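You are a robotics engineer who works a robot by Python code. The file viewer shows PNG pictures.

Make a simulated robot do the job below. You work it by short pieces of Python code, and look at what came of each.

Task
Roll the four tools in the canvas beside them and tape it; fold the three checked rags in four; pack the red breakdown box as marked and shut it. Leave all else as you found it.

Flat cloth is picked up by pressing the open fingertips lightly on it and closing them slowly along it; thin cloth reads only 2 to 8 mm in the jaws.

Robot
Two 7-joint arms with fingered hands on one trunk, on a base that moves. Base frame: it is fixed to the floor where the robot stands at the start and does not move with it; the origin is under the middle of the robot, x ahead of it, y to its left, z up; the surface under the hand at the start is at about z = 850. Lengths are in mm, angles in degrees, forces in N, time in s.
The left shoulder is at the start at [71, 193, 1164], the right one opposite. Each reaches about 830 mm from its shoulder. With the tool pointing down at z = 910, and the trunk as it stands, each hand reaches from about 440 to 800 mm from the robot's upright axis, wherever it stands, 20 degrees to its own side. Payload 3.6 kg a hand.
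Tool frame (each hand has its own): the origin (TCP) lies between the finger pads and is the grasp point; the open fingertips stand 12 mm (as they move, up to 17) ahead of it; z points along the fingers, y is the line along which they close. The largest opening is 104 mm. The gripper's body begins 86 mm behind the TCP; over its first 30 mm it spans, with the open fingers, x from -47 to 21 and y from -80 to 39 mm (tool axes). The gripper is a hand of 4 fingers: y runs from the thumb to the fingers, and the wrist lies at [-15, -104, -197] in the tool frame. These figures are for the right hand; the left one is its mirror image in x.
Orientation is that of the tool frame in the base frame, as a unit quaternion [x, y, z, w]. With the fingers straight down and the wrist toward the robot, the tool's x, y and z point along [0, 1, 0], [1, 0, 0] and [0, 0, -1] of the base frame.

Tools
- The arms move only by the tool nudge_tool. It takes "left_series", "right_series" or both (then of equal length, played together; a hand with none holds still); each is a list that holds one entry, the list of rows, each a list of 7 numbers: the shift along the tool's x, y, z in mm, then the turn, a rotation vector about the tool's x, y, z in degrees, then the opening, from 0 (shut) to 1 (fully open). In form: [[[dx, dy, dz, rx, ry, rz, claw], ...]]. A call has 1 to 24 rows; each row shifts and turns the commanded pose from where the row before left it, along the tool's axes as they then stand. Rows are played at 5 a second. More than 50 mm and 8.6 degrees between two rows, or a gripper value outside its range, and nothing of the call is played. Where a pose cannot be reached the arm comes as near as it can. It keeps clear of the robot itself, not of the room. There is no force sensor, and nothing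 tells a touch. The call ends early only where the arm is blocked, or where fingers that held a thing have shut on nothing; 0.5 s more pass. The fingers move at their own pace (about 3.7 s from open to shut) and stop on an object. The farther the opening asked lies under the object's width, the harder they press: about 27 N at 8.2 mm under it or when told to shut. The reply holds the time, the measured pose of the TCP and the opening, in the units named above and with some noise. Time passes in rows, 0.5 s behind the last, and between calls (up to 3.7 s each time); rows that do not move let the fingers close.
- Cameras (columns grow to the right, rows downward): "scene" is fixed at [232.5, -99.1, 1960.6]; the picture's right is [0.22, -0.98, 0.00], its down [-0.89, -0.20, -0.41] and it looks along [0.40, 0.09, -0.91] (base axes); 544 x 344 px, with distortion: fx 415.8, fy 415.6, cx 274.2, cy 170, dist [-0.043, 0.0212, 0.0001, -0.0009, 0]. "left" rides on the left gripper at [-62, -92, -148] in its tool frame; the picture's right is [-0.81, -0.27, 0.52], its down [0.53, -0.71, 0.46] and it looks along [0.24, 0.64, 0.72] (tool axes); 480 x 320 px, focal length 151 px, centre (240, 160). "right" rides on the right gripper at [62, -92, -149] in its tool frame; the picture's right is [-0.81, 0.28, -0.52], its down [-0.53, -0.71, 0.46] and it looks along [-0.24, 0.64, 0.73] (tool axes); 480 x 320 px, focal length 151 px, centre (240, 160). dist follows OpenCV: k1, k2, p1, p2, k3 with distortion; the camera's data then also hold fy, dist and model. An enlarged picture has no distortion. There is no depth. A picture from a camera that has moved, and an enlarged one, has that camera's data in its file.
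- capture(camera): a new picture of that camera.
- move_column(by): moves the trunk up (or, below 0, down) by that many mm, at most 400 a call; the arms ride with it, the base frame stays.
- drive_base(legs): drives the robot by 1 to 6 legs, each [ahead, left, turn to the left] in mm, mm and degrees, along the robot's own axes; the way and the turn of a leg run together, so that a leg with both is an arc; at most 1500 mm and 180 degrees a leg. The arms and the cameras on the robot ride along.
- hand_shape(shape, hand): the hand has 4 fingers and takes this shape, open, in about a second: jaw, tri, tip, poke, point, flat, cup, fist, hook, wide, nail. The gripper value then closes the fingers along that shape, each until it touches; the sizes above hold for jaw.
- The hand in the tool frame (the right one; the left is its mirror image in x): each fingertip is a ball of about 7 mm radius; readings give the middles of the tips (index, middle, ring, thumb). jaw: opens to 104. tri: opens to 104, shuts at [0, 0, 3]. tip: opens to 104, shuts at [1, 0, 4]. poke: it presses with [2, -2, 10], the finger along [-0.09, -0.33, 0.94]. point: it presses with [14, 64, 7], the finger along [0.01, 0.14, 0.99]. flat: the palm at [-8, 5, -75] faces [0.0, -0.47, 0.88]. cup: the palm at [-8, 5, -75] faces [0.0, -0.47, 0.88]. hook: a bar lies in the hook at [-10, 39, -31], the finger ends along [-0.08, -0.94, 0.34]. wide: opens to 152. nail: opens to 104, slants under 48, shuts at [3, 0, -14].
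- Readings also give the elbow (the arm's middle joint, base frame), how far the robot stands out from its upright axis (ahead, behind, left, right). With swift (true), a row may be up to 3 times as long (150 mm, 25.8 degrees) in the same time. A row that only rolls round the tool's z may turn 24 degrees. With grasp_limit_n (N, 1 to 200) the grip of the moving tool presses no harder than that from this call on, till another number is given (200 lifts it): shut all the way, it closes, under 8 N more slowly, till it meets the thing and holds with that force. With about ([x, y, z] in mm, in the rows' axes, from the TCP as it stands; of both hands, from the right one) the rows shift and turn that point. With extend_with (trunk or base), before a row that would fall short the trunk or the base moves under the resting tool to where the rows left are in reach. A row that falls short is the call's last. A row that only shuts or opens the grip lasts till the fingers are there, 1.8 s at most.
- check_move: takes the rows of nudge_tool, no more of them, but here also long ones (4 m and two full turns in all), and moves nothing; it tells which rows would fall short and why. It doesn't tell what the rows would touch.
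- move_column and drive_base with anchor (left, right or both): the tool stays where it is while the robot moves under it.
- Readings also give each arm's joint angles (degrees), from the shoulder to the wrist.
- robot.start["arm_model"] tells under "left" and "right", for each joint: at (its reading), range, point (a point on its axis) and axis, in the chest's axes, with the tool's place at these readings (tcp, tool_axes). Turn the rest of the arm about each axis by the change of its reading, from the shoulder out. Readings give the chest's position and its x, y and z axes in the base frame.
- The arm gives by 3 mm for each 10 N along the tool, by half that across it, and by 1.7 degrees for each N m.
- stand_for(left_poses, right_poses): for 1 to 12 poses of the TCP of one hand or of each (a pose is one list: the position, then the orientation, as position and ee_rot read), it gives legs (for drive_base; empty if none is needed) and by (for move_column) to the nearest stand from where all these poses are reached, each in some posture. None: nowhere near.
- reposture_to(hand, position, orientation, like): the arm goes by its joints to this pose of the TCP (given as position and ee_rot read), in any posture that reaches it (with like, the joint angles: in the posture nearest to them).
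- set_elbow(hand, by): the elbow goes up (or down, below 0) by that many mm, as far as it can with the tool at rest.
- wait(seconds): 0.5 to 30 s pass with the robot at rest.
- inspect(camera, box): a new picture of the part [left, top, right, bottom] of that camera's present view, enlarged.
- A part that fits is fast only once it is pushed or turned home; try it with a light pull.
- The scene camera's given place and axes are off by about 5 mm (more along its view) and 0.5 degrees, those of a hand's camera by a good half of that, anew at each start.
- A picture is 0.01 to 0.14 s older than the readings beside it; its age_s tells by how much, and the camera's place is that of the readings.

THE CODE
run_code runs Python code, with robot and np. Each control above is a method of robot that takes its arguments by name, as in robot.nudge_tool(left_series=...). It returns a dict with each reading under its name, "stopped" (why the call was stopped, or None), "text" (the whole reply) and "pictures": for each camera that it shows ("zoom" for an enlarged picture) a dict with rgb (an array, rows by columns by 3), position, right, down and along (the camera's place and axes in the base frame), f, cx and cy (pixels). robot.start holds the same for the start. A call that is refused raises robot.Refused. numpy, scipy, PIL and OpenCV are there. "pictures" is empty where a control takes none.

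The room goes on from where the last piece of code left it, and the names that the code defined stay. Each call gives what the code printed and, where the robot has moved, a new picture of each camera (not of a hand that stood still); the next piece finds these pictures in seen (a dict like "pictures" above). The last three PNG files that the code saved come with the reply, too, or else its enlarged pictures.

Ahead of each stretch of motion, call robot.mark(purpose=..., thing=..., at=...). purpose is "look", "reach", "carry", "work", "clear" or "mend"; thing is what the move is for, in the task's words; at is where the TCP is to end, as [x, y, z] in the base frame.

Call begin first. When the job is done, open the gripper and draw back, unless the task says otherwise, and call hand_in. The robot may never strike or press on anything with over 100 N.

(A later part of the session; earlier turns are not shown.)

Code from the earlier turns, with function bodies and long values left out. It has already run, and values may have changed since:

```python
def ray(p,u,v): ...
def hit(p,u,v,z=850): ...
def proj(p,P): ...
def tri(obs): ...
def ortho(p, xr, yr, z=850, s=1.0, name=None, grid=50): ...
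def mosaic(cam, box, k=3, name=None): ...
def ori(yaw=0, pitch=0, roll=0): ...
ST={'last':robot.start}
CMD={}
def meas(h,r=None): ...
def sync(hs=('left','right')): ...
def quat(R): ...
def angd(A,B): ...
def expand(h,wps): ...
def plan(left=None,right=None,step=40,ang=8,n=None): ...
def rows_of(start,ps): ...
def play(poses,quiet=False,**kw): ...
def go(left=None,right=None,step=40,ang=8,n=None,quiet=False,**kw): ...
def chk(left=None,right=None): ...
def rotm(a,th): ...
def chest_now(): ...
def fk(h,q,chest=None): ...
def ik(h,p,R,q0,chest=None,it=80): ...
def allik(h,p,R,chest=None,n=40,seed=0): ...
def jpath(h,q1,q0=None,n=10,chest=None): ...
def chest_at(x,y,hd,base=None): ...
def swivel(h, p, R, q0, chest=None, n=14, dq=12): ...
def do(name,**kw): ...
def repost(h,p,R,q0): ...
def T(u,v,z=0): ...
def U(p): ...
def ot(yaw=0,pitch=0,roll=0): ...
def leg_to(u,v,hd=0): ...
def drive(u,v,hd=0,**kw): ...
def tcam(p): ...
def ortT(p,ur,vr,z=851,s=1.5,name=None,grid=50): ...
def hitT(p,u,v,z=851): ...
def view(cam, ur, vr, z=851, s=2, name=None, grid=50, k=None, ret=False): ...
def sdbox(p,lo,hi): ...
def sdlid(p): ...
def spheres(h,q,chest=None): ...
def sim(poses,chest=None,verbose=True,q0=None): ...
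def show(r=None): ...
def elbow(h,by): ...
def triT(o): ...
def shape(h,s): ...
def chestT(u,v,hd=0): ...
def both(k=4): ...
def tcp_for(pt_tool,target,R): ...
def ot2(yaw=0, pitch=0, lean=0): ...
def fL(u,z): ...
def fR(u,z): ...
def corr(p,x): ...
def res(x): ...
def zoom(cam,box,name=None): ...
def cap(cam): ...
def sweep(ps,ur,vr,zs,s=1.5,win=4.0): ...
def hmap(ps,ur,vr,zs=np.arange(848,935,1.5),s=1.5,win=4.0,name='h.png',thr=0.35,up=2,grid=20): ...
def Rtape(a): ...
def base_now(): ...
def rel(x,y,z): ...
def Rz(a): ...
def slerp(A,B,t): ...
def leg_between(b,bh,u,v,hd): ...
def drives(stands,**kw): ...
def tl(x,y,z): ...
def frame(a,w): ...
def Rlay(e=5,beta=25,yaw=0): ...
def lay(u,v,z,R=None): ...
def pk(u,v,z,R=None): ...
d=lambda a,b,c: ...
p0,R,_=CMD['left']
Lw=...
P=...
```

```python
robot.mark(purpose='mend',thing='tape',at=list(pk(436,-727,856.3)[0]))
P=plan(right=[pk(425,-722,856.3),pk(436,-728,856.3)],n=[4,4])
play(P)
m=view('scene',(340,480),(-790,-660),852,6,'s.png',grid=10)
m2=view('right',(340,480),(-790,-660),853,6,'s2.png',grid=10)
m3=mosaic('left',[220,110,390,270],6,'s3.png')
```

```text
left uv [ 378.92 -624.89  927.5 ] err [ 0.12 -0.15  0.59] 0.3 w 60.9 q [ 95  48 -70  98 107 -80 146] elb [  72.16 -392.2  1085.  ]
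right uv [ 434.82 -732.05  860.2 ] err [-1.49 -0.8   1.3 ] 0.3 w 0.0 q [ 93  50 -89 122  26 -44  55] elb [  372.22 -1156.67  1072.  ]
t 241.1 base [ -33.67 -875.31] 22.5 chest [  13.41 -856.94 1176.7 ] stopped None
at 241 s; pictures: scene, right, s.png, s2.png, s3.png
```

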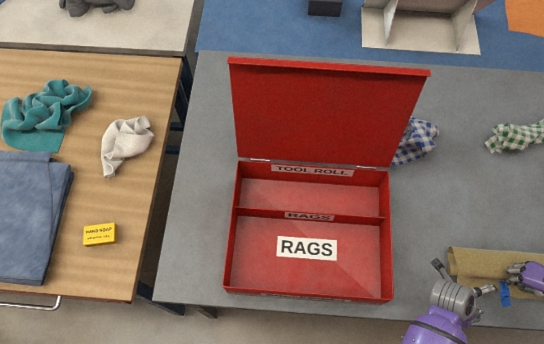

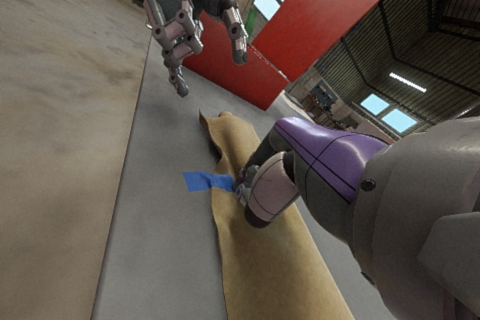

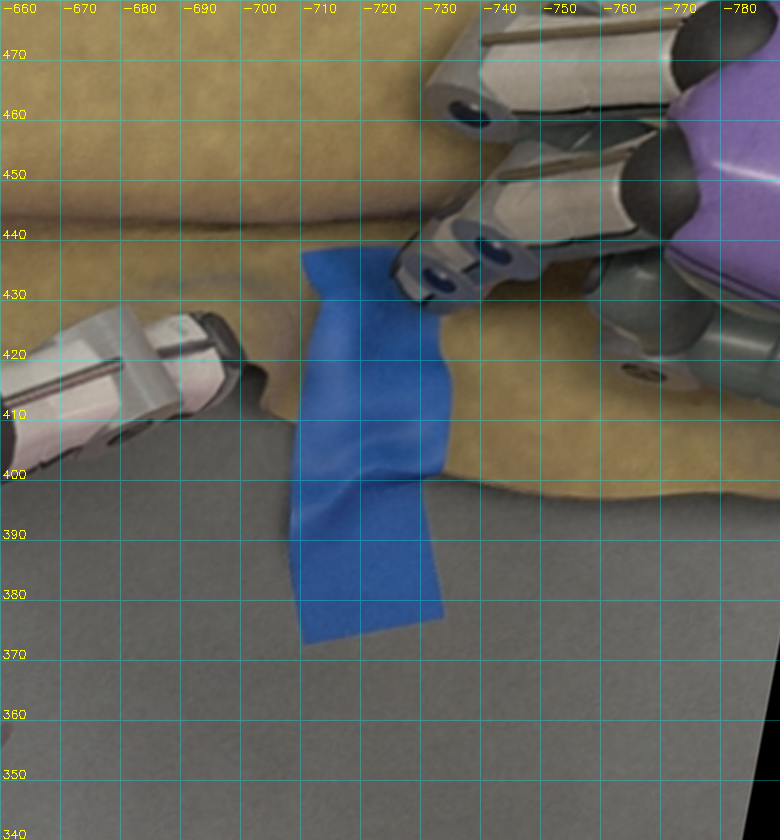

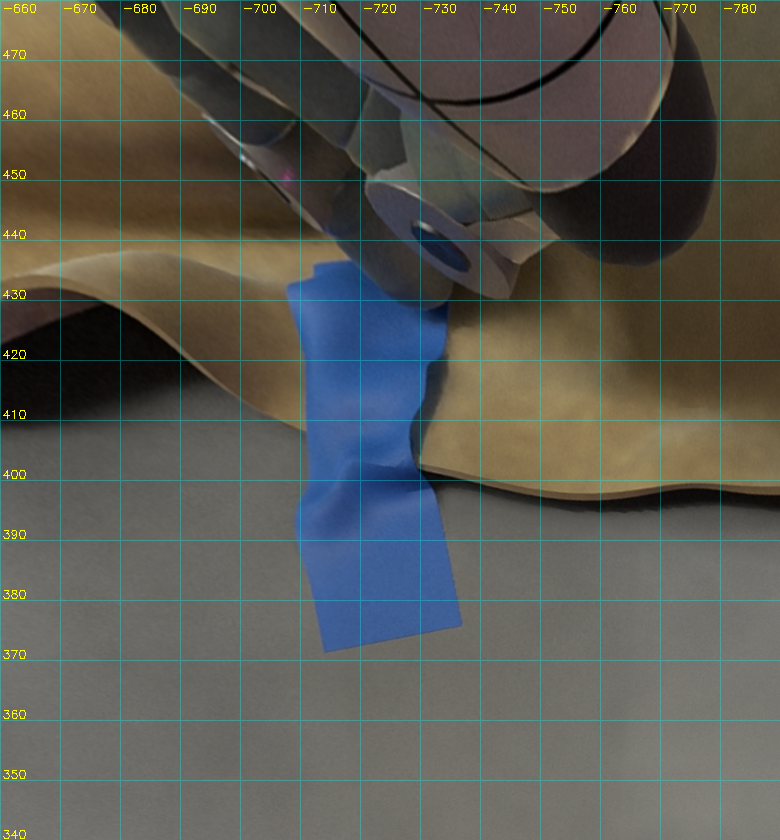

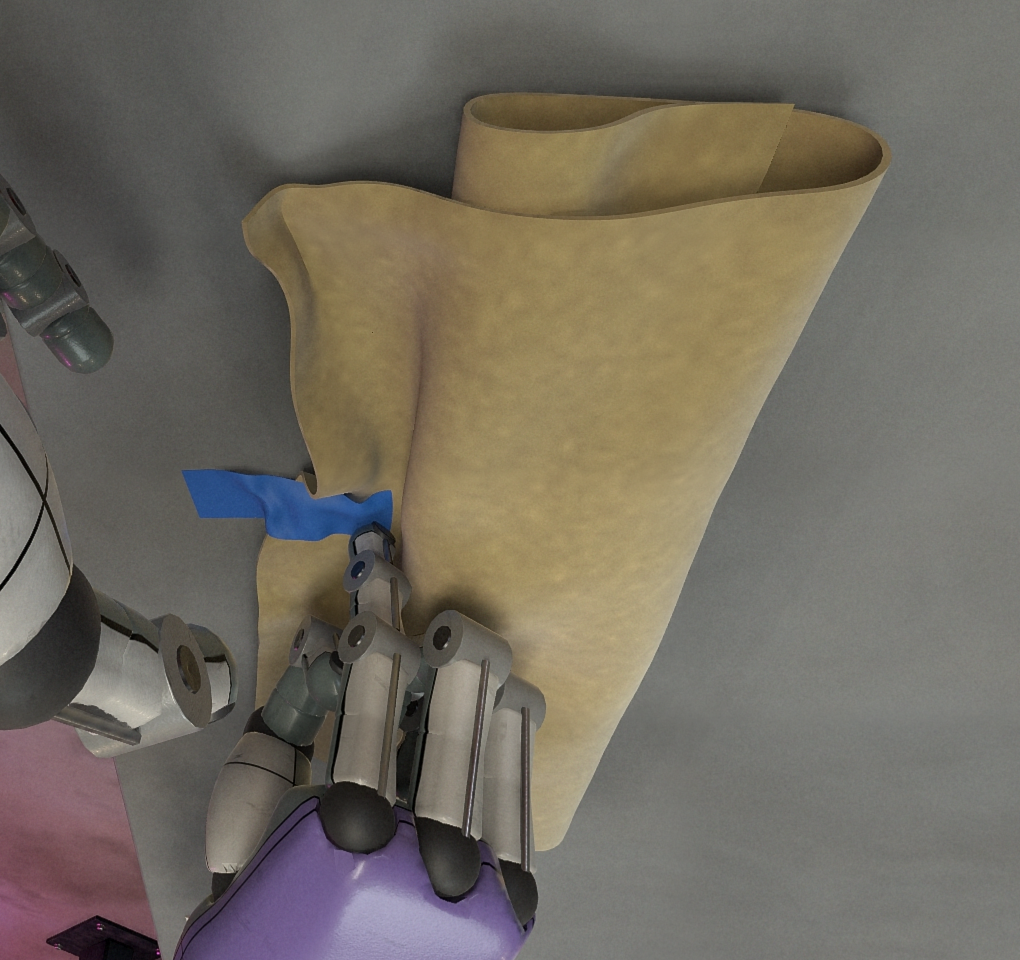

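```python
robot.mark(purpose='work',thing='tape',at=list(pk(420,-718,855)[0]))
P=plan(right=[pk(435,-728,868),pk(420,-719,868),pk(420,-719,859),pk(420,-719,855),pk(420,-719,855)],n=[2,1,1,1,2])
play(P)
m=view('scene',(340,480),(-790,-660),852,6,'s.png',grid=10)
m2=view('right',(340,480),(-790,-660),853,6,'s2.png',grid=10)
m3=mosaic('left',[220,110,390,270],6,'s3.png')
```

```text
left uv [ 378.87 -625.18  927.4 ] err [ 0.08 -0.45  0.49] 0.3 w 60.9 q [ 95  48 -70  98 107 -80 146] elb [  72.16 -392.2  1085.  ]
right uv [ 419.57 -722.56  860.2 ] err [-0.75 -0.31  2.6 ] 0.1 w 0.0 q [ 91  48 -88 124  23 -48  57] elb [  373.42 -1148.76  1063.  ]
t 243.0 base [ -33.67 -875.31] 22.5 chest [  13.28 -857.12 1176.8 ] stopped None
at 243 s; pictures: scene, right, s.png, s2.png, s3.png
```

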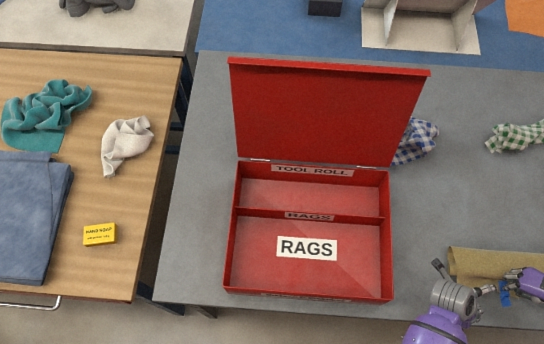

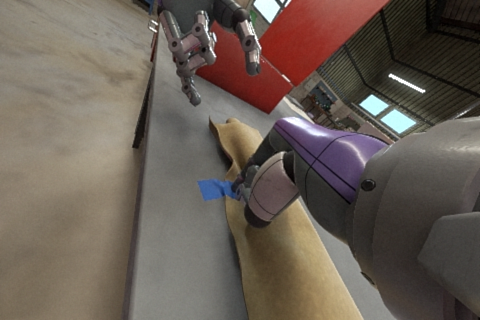

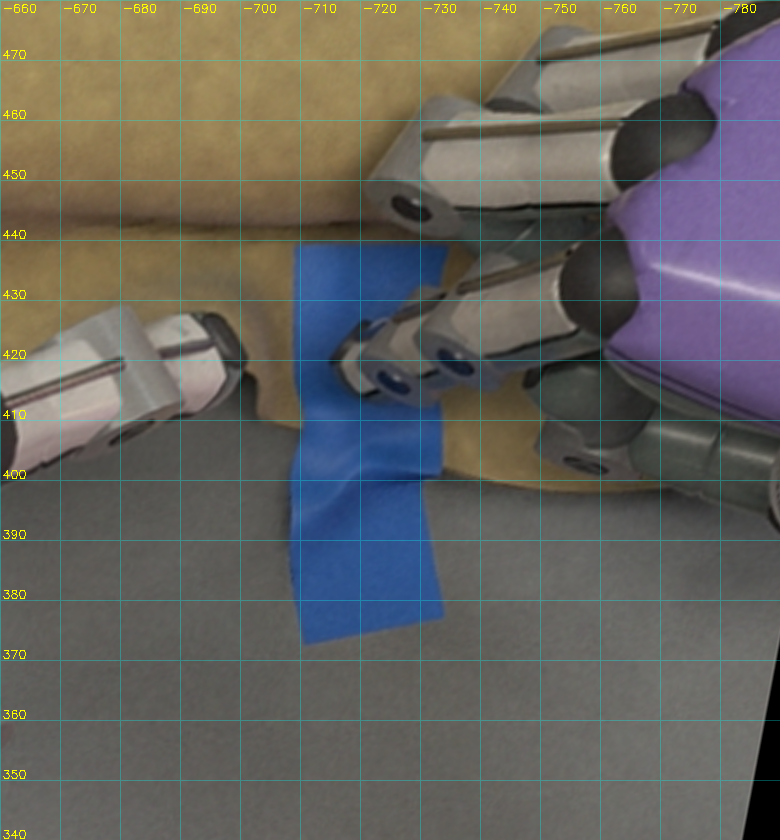

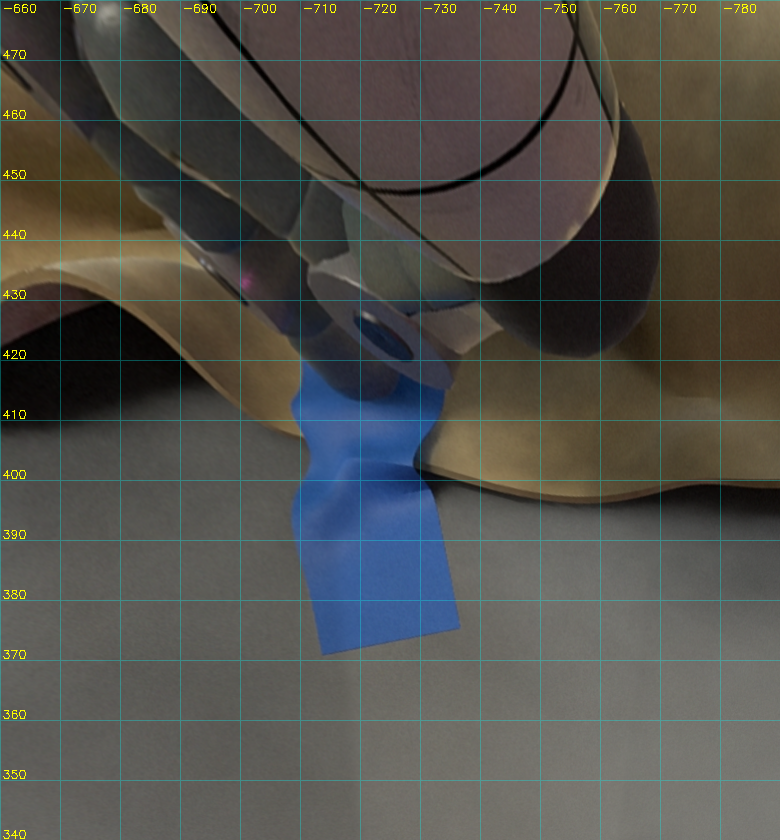

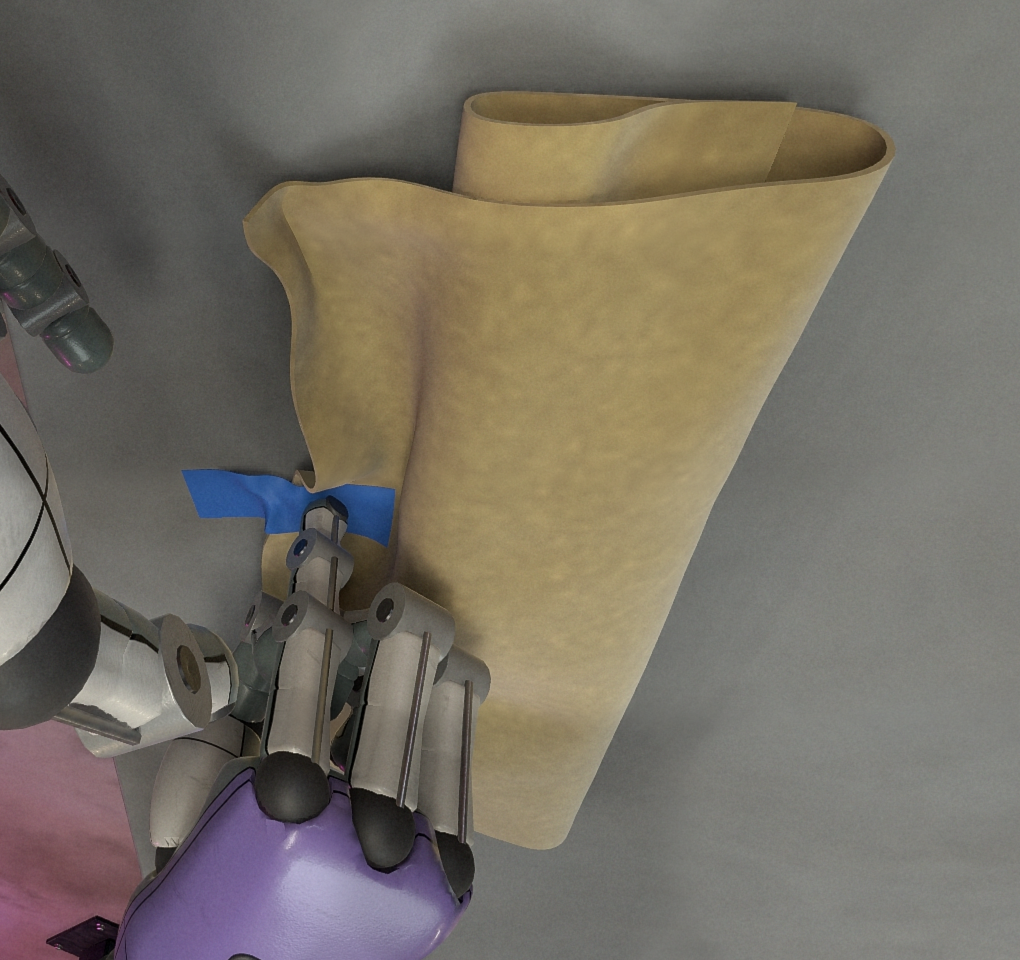

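```python
Rg=ot(0,0)
for z in (925,862.5):
    pass
P=plan(right=[pk(420,-719,864),pk(410,-723,864),pk(410,-723,855.3),pk(410,-723,855.3),pk(410,-723,865),pk(431,-718,865),pk(431,-718,855.3),pk(431,-718,855.3),pk(431,-718,880)],n=[1,1,2,1,1,2,2,1,2])
robot.mark(purpose='work',thing='tape',at=list(pk(431,-718,855)[0]))
play(P)
p0,R,_=CMD['left']
P=plan(right=[(T(455,-724,925),ot(35,8),1.0),(T(484,-722,925),Rg,1.0)],left=[(T(372,-590,945),R,1.0),(T(365,-565,955),R,1.0)])
sim(P)
P2=dict(P);P2['right']=P['right']+[[T(484,-722,862.5),Rg,1.0],[T(484,-722,960),Rg,1.0],[T(420,-722,880),Rg,1.0]];P2['left']=P['left']+[P['left'][-1]]*3
sim(P2)
m=view('scene',(340,560),(-800,-560),852,4,'s.png',grid=10)
```

```text
left uv [ 379.1  -625.02  927.4 ] err [ 0.31 -0.28  0.49] 0.3 w 60.9 q [ 95  48 -70  98 107 -80 146] elb [  72.16 -392.2  1085.  ]
right uv [ 429.96 -722.72  882.8 ] err [-1.35 -1.46  0.2 ] 0.3 w 0.0 q [ 95  49 -88 124  29 -48  55] elb [  378.36 -1149.5   1078.  ]
t 246.0 base [ -33.67 -875.31] 22.5 chest [  13.51 -856.96 1176.8 ] stopped None
left rows 9 fail None {'box': (66, 'palm', 8), 'lid': (269, 'cam', 0), 'table': (64, 'palm', 0)} q [ 96.88  53.89 -67.69  93.48 111.67 -86.54 139.31] elb [  47.52 -379.33 1102.89]
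right rows 9 fail None {'box': (259, 'cam', 8), 'lid': (350, 'palm', 8), 'table': (77, 'palm', 0)} q [ 100.86   25.83  -77.79  107.04   38.86 -103.43   93.44] elb [  405.67 -1023.02  1085.82]
arm-arm 126 8
left rows 12 fail None {'box': (66, 'palm', 11), 'lid': (269, 'cam', 0), 'table': (64, 'palm', 0)} q [ 96.88  53.89 -67.69  93.48 111.67 -86.54 139.31] elb [  47.52 -379.33 1102.89]
right rows 12 fail None {'box': (243, 'cam', 9), 'lid': (350, 'palm', 8), 'table': (45, 'palm', 9)} q [  95.16   23.63  -82.9   115.2    33.69 -108.09  103.4 ] elb [  395.06 -1014.67  1054.23]
arm-arm 107 11
at 246 s; pictures: scene, right, s.png
```

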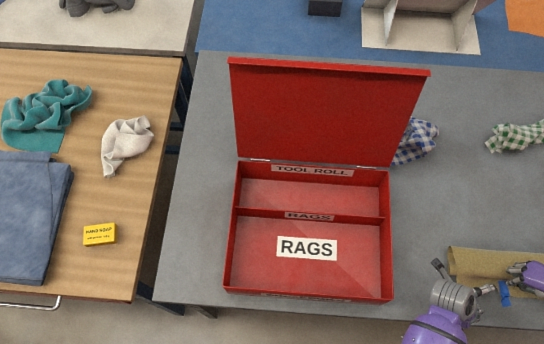

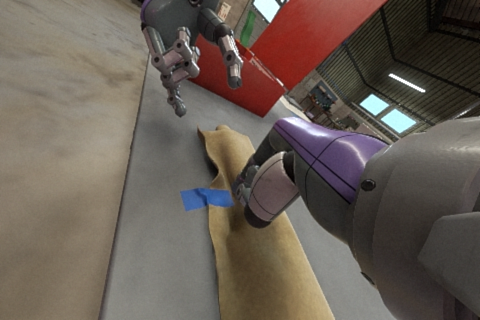

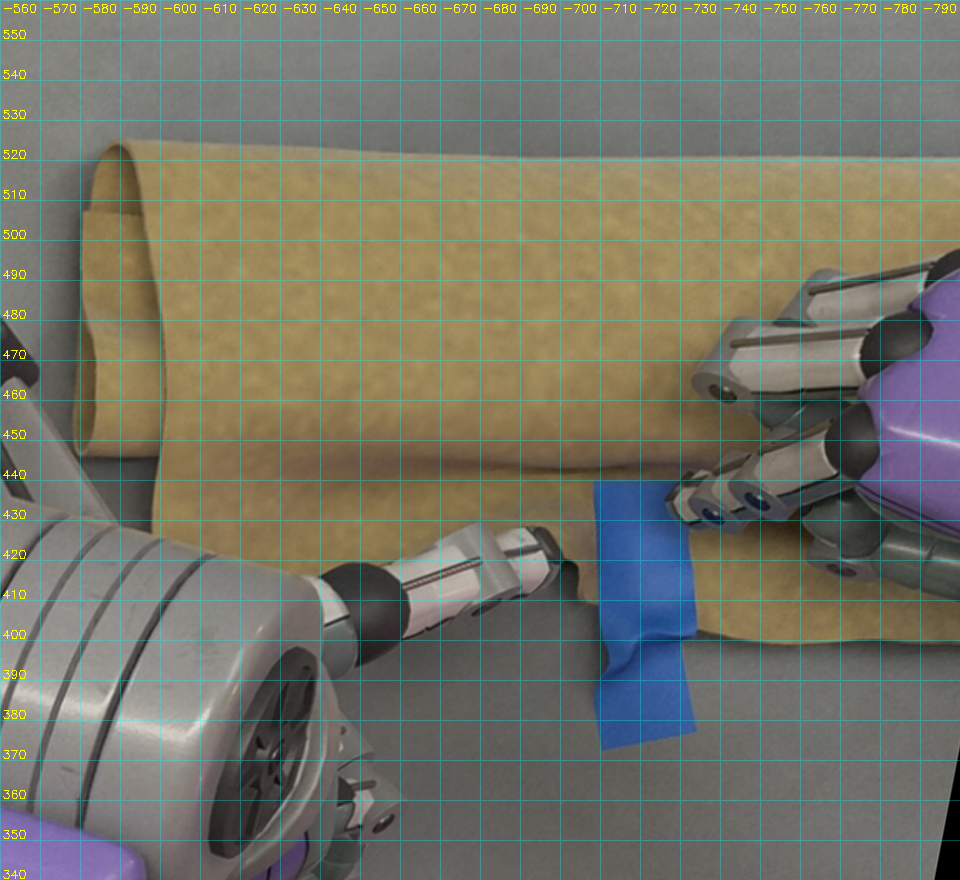

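```python
print([j['range'] for j in robot.start['arm_model']['right']['joints']] if 'joints' in robot.start['arm_model']['right'] else robot.start['arm_model']['right'])
chk(right=[(T(455,-724,925),ot(35,8),1.0),(T(480,-722,925),Rg,1.0),(T(480,-722,862.5),Rg,1.0),(T(460,-722,960),Rg,1.0),(T(500,-722,930),Rg,1.0),(T(420,-722,865),Rg,1.0)])
```

```text
{'at': [38.98, 131.86, 42.62, 101.56, -52.49, 90.01, -143.6], 'range': [[-66.0, 170.0], [-23.0, 147.0], [-147.0, 147.0], [2.0, 144.0], [-164.0, 164.0], [-115.0, 115.0], [-172.0, 172.0]], 'point': [[20.0, -124.6, 0.0], [20.0, -192.6, 0.0], [-19.3, -262.3, 48.5], [-103.6, -411.8, 186.8], [-83.3, -375.9, 274.2], [-17.9, -260.0, 417.9], [32.1, -260.0, 395.1]], 'axis': [[0.0, -1.0, 0.0], [-0.7773, 0.0, -0.6291], [-0.4198, -0.7448, 0.5187], [-0.8711, 0.4911, 0.0001], [0.3337, 0.5919, 0.7337], [-0.2447, 0.806, -0.539], [0.9103, -0.0005, -0.414]], 'slides': [False, False, False, False, False, False, False], 'tcp': [168.1, -245.0, 294.5], 'tool_axes': [[0.0012, 1.0, 0.0015], [0.8784, -0.0018, 0.4779], [0.4779, 0.0007, -0.8784]]}
every row is in reach
right fingertips at the last pose, as now bent (base frame): [[523.0, -650.0, 862.0], [520.0, -661.0, 912.0], [520.0, -678.0, 921.0], [519.0, -647.0, 906.0]]
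at 246 s; pictures: scene
```

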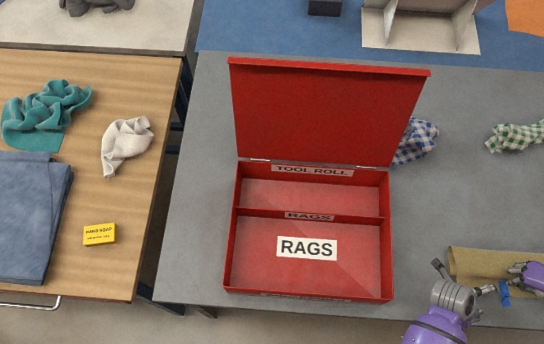

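```python
robot.mark(purpose='reach',thing='tool roll',at=list(T(481,-722,863)))
p0,R,_=CMD['left']
P=plan(right=[(T(455,-724,918),ot(38,9),1.0),(T(481,-722,918),Rg,1.0)],left=[(T(374,-600,940),R,1.0),(T(368,-575,950),R,1.0)])
play(P)
shape('right','jaw')
a,b=both(3)
```

```text
left uv [ 368.52 -575.27  951.1 ] err [ 0.52 -0.27  1.1 ] 0.1 w 100.0 q [ 96  53 -68  94 111 -86 141] elb [  52.6  -381.15 1099.  ]
right uv [ 479.88 -722.99  918.6 ] err [-1.12 -0.99  0.6 ] 0.2 w 0.0 q [ 100   26  -79  108   38 -103   94] elb [  405.41 -1024.14  1083.  ]
t 248.1 base [ -33.67 -875.31] 22.5 chest [  13.7  -856.98 1176.1 ] stopped None
right jaw 97.2 [[6.0, 53.9, 3.9], [-11.1, 53.7, 4.9], [-28.5, 53.9, 2.4], [0.0, -57.3, 1.4]]
at 249 s; pictures: scene, right, left, z1.png, z2.png
```

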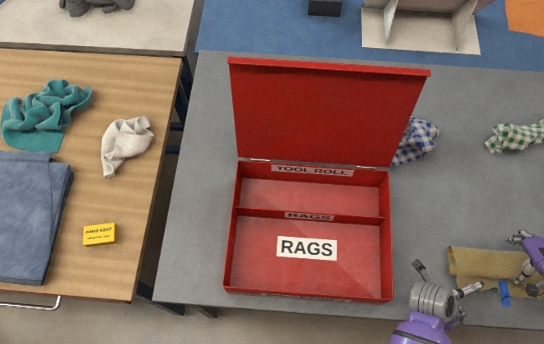

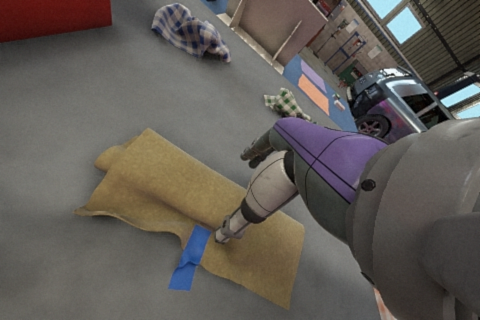

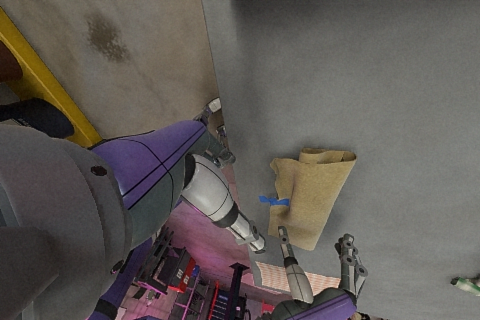

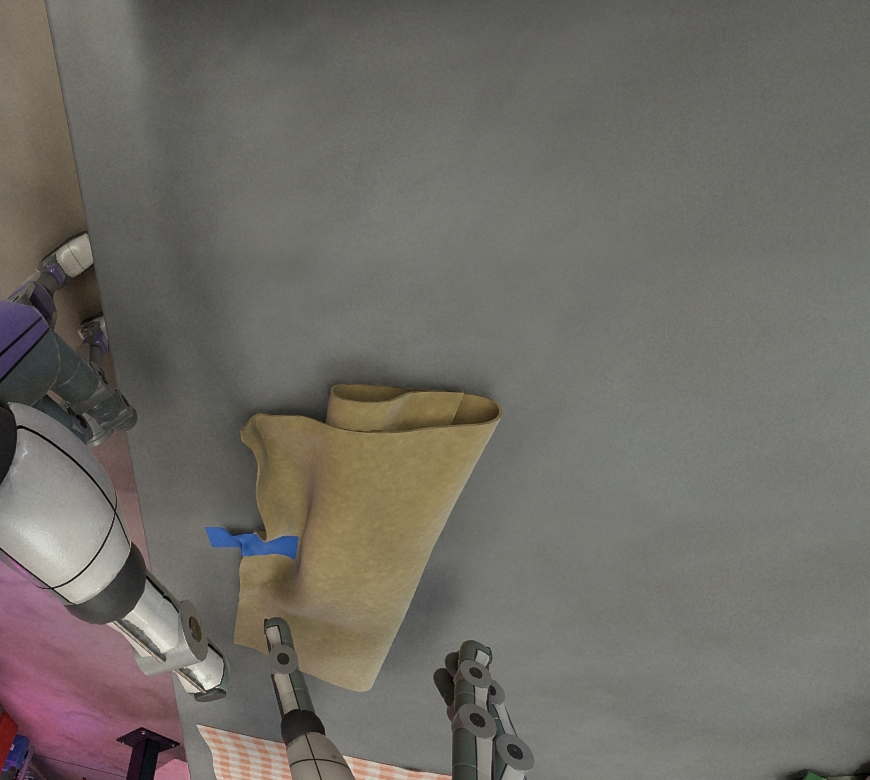

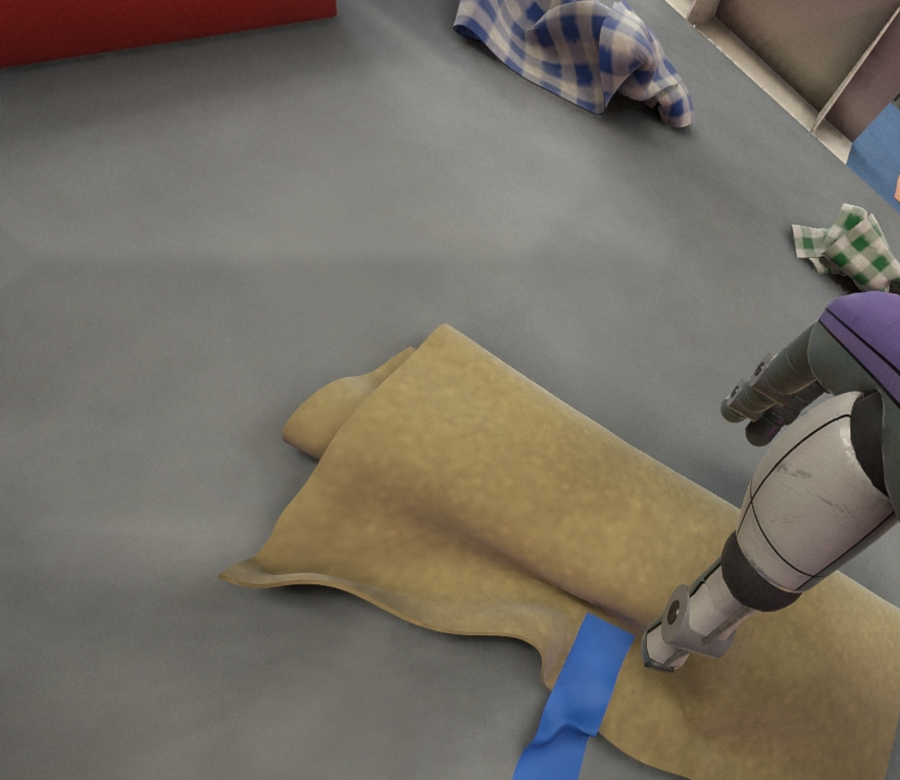

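```python
P=plan(right=[(T(481,-722,880),Rg,1.0),(T(481,-722,862.3),Rg,0.98),(T(481,-722,862.3),Rg,0.72),(T(480,-722,862.3),Rg,0.3)],n=[1,2,4,7])
play(P,grasp_limit_n=18)
print(ST['last']['right_fingertips'])
a=mosaic('left',[230,120,400,290],6,'z1.png');b=mosaic('right',[40,80,340,320],4,'z2.png')
```

```text
left uv [ 368.12 -575.22  950.6 ] err [ 0.12 -0.22  0.6 ] 0.3 w 100.0 q [ 96  53 -68  94 111 -86 141] elb [  51.61 -381.   1099.  ]
right uv [ 479.05 -722.46  862.  ] err [-0.95 -0.46 -0.3 ] 0.4 w 35.5 q [ 96  26 -83 105  33 -98  96] elb [  396.91 -1026.9   1057.9 ]
t 254.1 base [ -33.67 -875.31] 22.5 chest [  13.52 -856.86 1176.  ] stopped None
[[6.0, 27.9, 4.8], [-10.7, 23.9, 3.8], [-27.2, 23.7, 0.4], [2.1, -17.2, 1.3]]
at 254 s; pictures: scene, right, z1.png, z2.png
```

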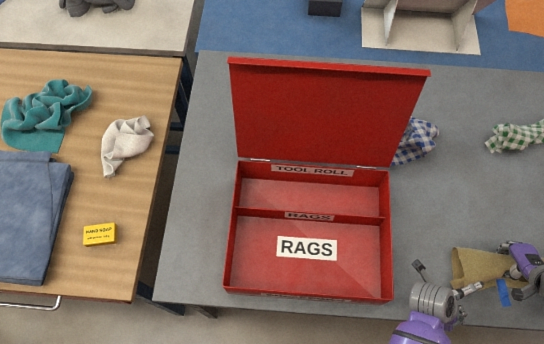

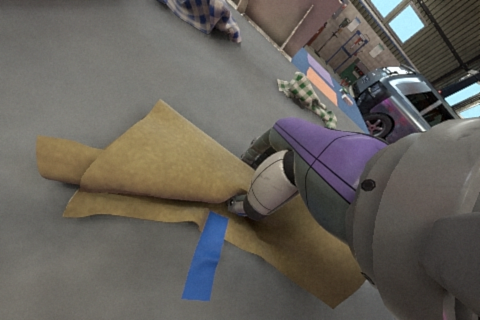

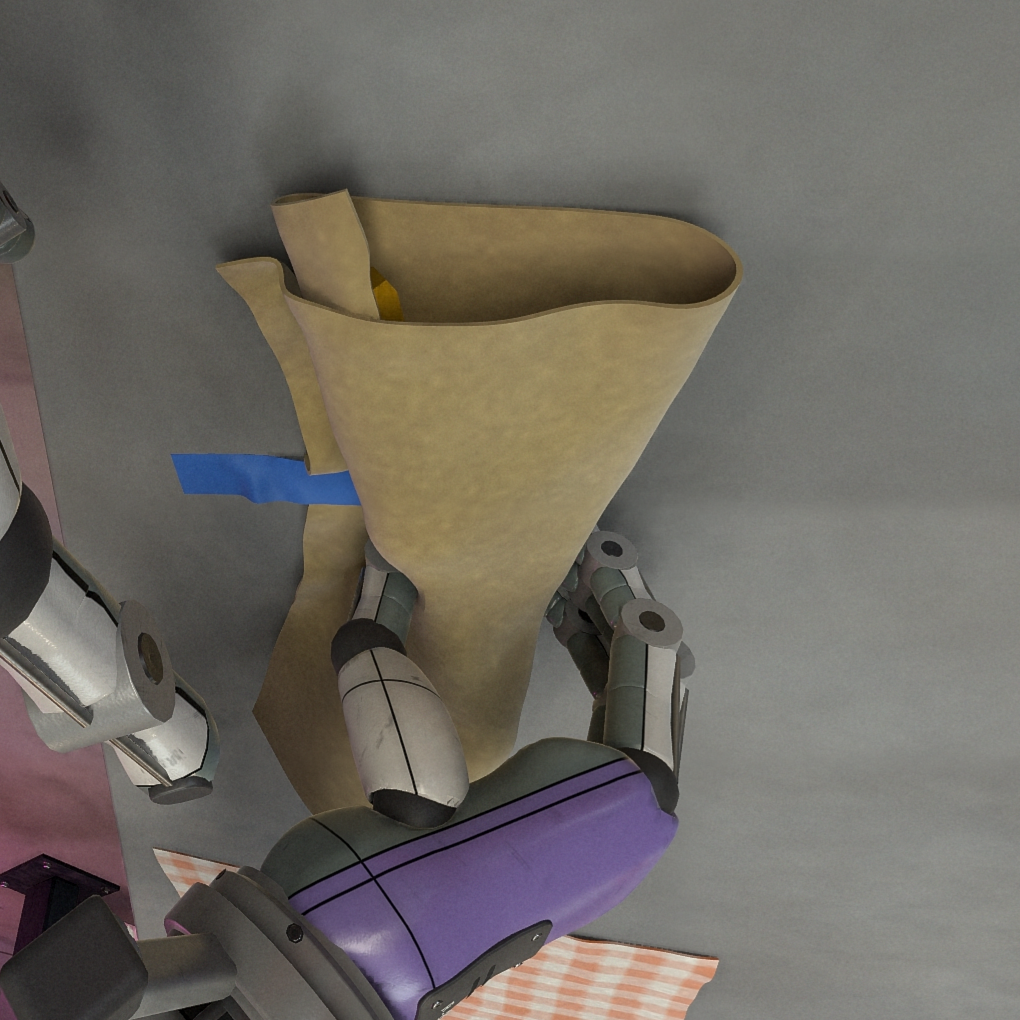

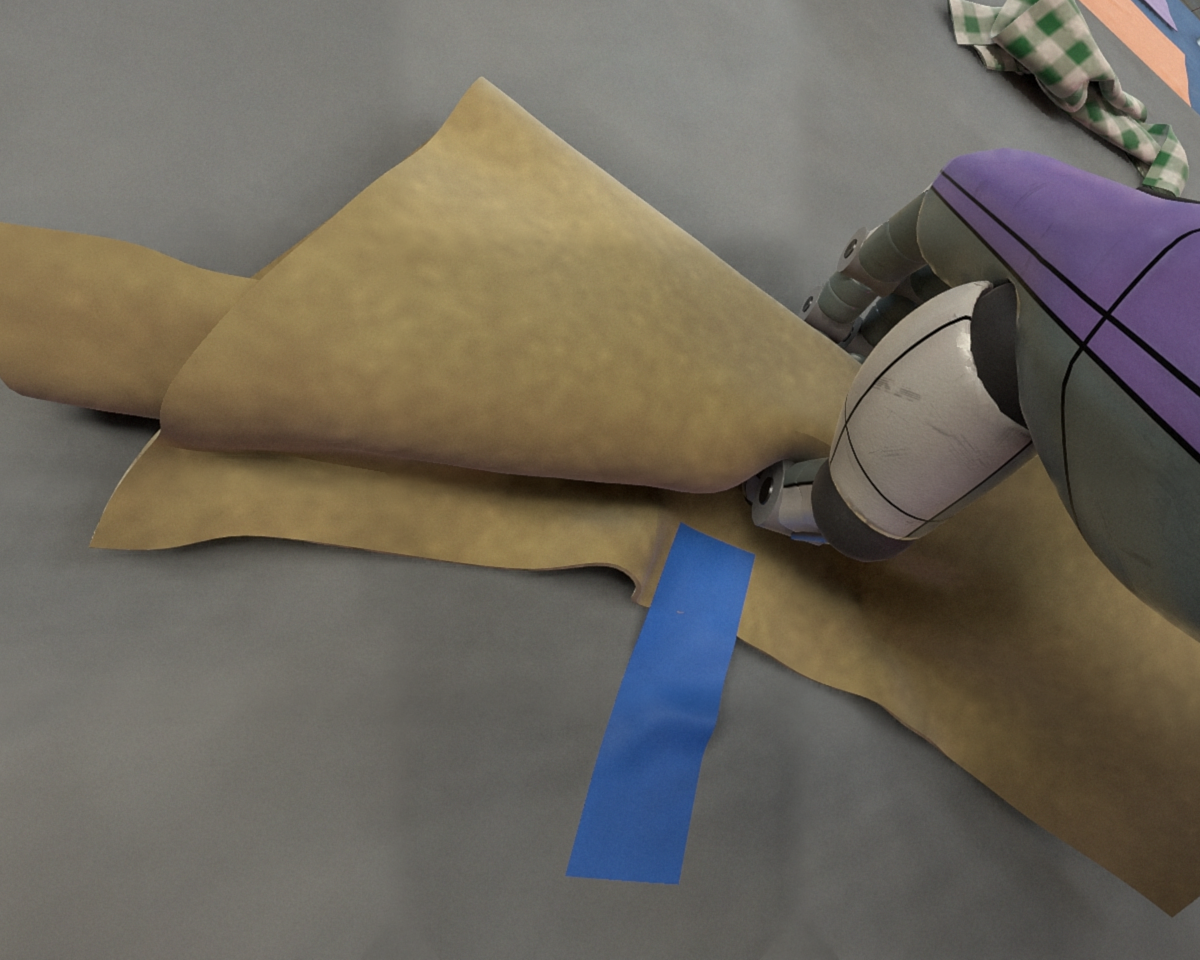

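```python
m=view('scene',(340,580),(-800,-540),852,4,'s.png',grid=20)
m2=view('right',(340,500),(-800,-640),853,6,'s2.png',grid=10)
m3=view('left',(340,580),(-900,-540),853,3,'s3.png',grid=20)
```

```text
at 254 s; pictures: s.png, s2.png, s3.png
```

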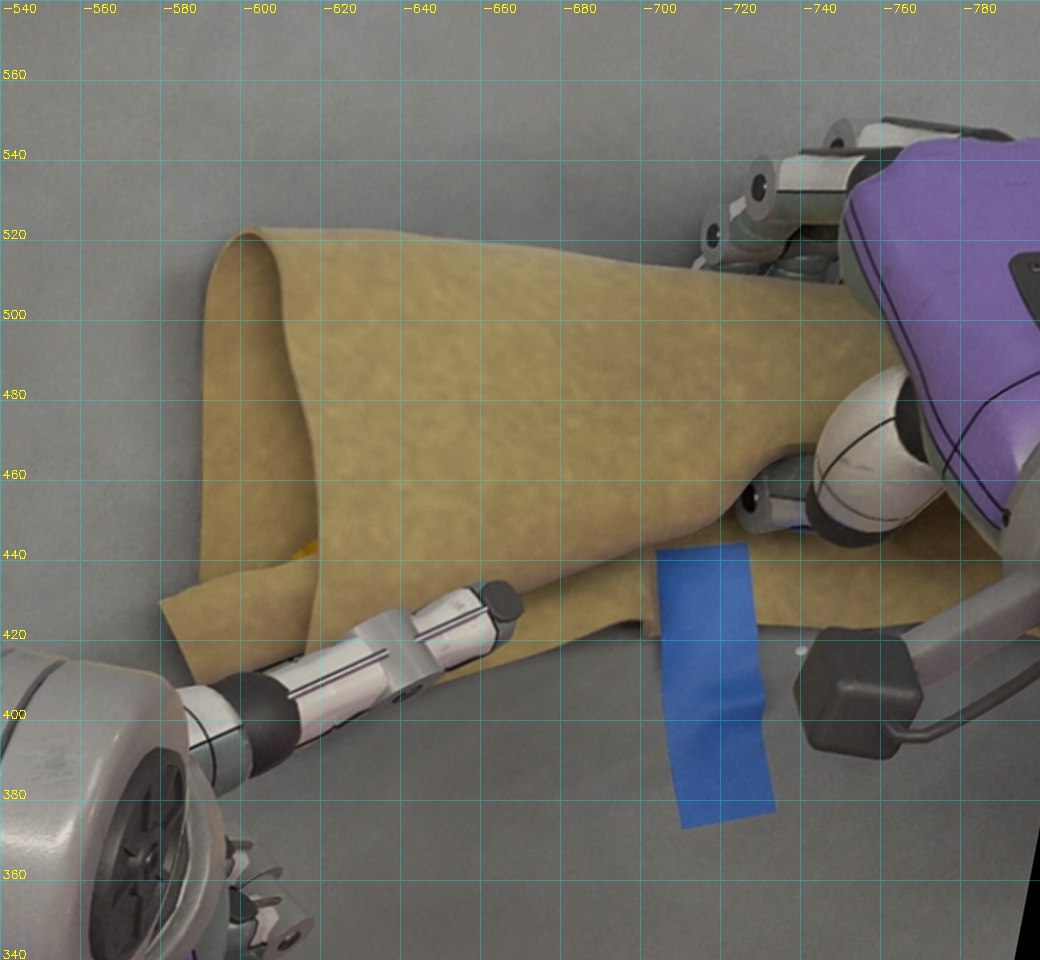

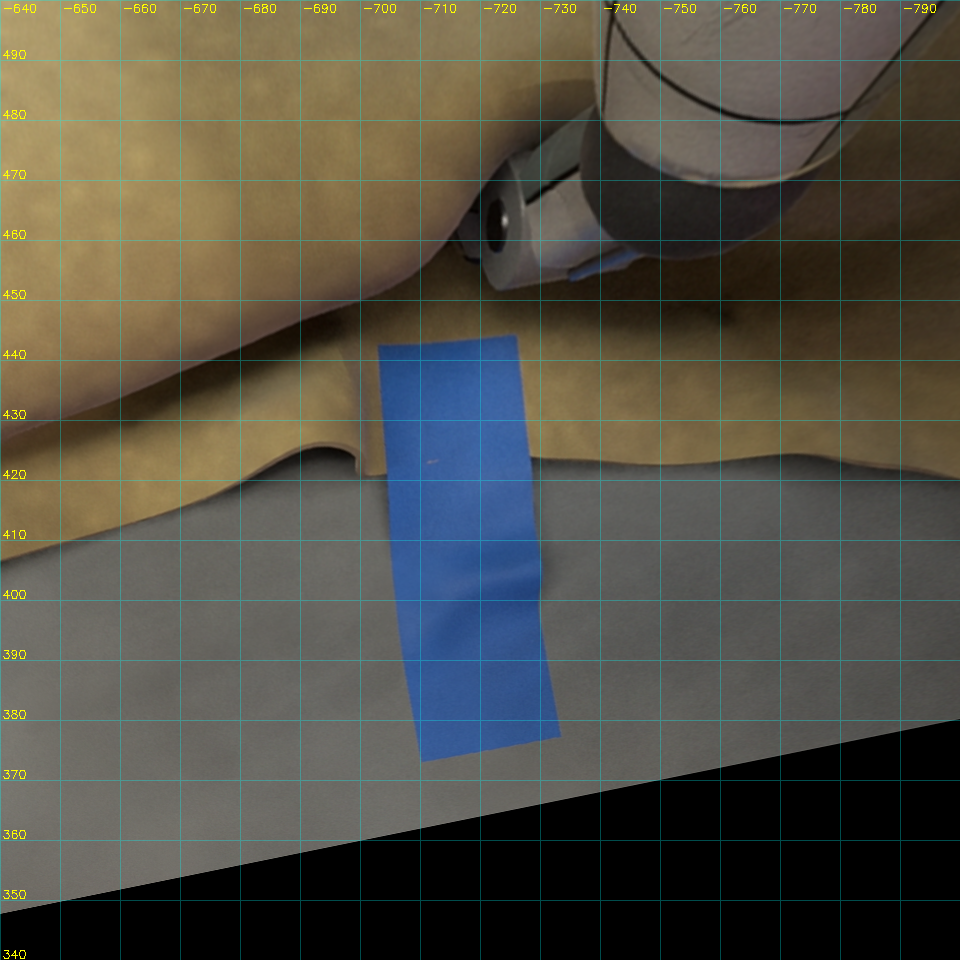

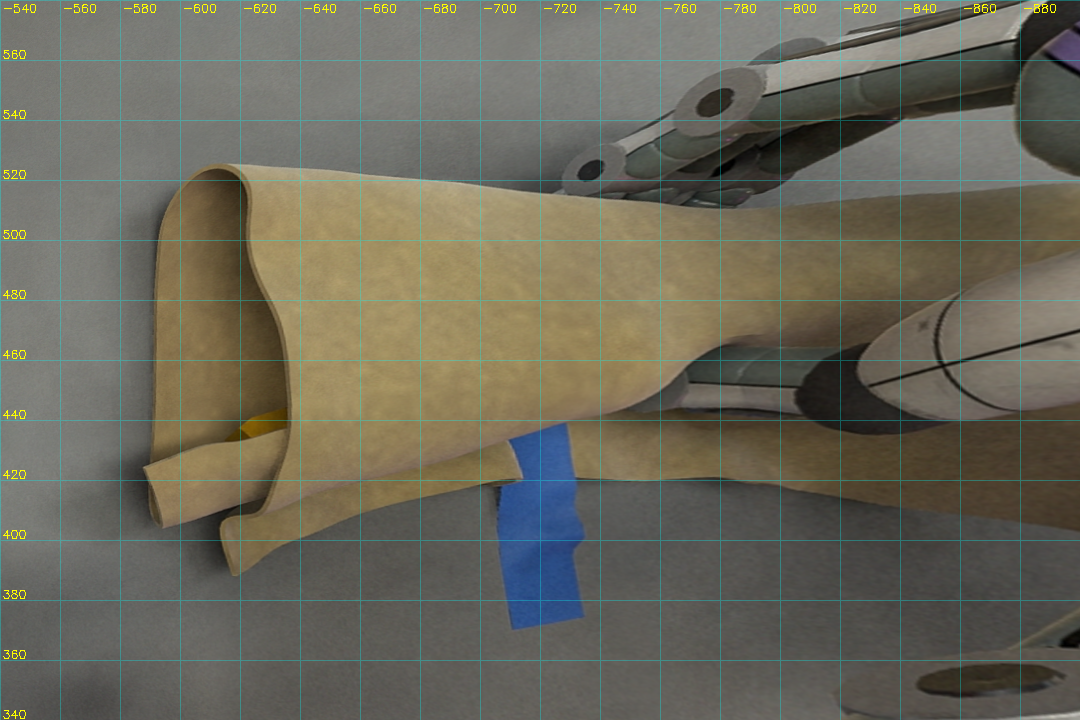

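```python
robot.mark(purpose='mend',thing='tape',at=list(T(478,-716,862)))
Rg4=ot(0,4)
P=plan(right=[(T(480,-722,864),Rg,0.5),(T(483,-718,872),Rg4,0.82)],n=[2,5])
play(P)
ft=np.array(ST['last']['right_fingertips']);print(ft,[U(CMD['right'][0]+Rg4@f) for f in ft])
a=mosaic('left',[230,120,400,290],6,'z1.png');b=mosaic('right',[40,80,340,320],4,'z2.png')
m2=view('right',(340,500),(-800,-640),853,6,'s2.png',grid=10)
```

```text
left uv [ 368.31 -575.34  950.5 ] err [ 0.31 -0.34  0.5 ] 0.3 w 100.0 q [ 96  53 -68  94 111 -86 141] elb [  51.61 -381.   1099.  ]
right uv [ 483.16 -718.73  872.5 ] err [ 0.16 -0.73  0.5 ] 0.3 w 83.2 q [ 97  25 -84 106  30 -99  98] elb [  397.65 -1021.95  1061.  ]
t 256.8 base [ -33.67 -875.31] 22.5 chest [  13.72 -856.89 1176.  ] stopped None
[[  5.3  49.5   3.8]
 [-10.6  49.2   3.5]
 [-28.   49.7   0. ]
 [  0.6 -50.    3.2]] [array([ 532.64, -712.7 ,  871.66]), array([ 532.32, -728.6 ,  871.94]), array([ 532.58, -746.  ,  875.47]), array([ 433.35, -717.4 ,  865.32])]
at 257 s; pictures: scene, right, z1.png, z2.png, s2.png
```

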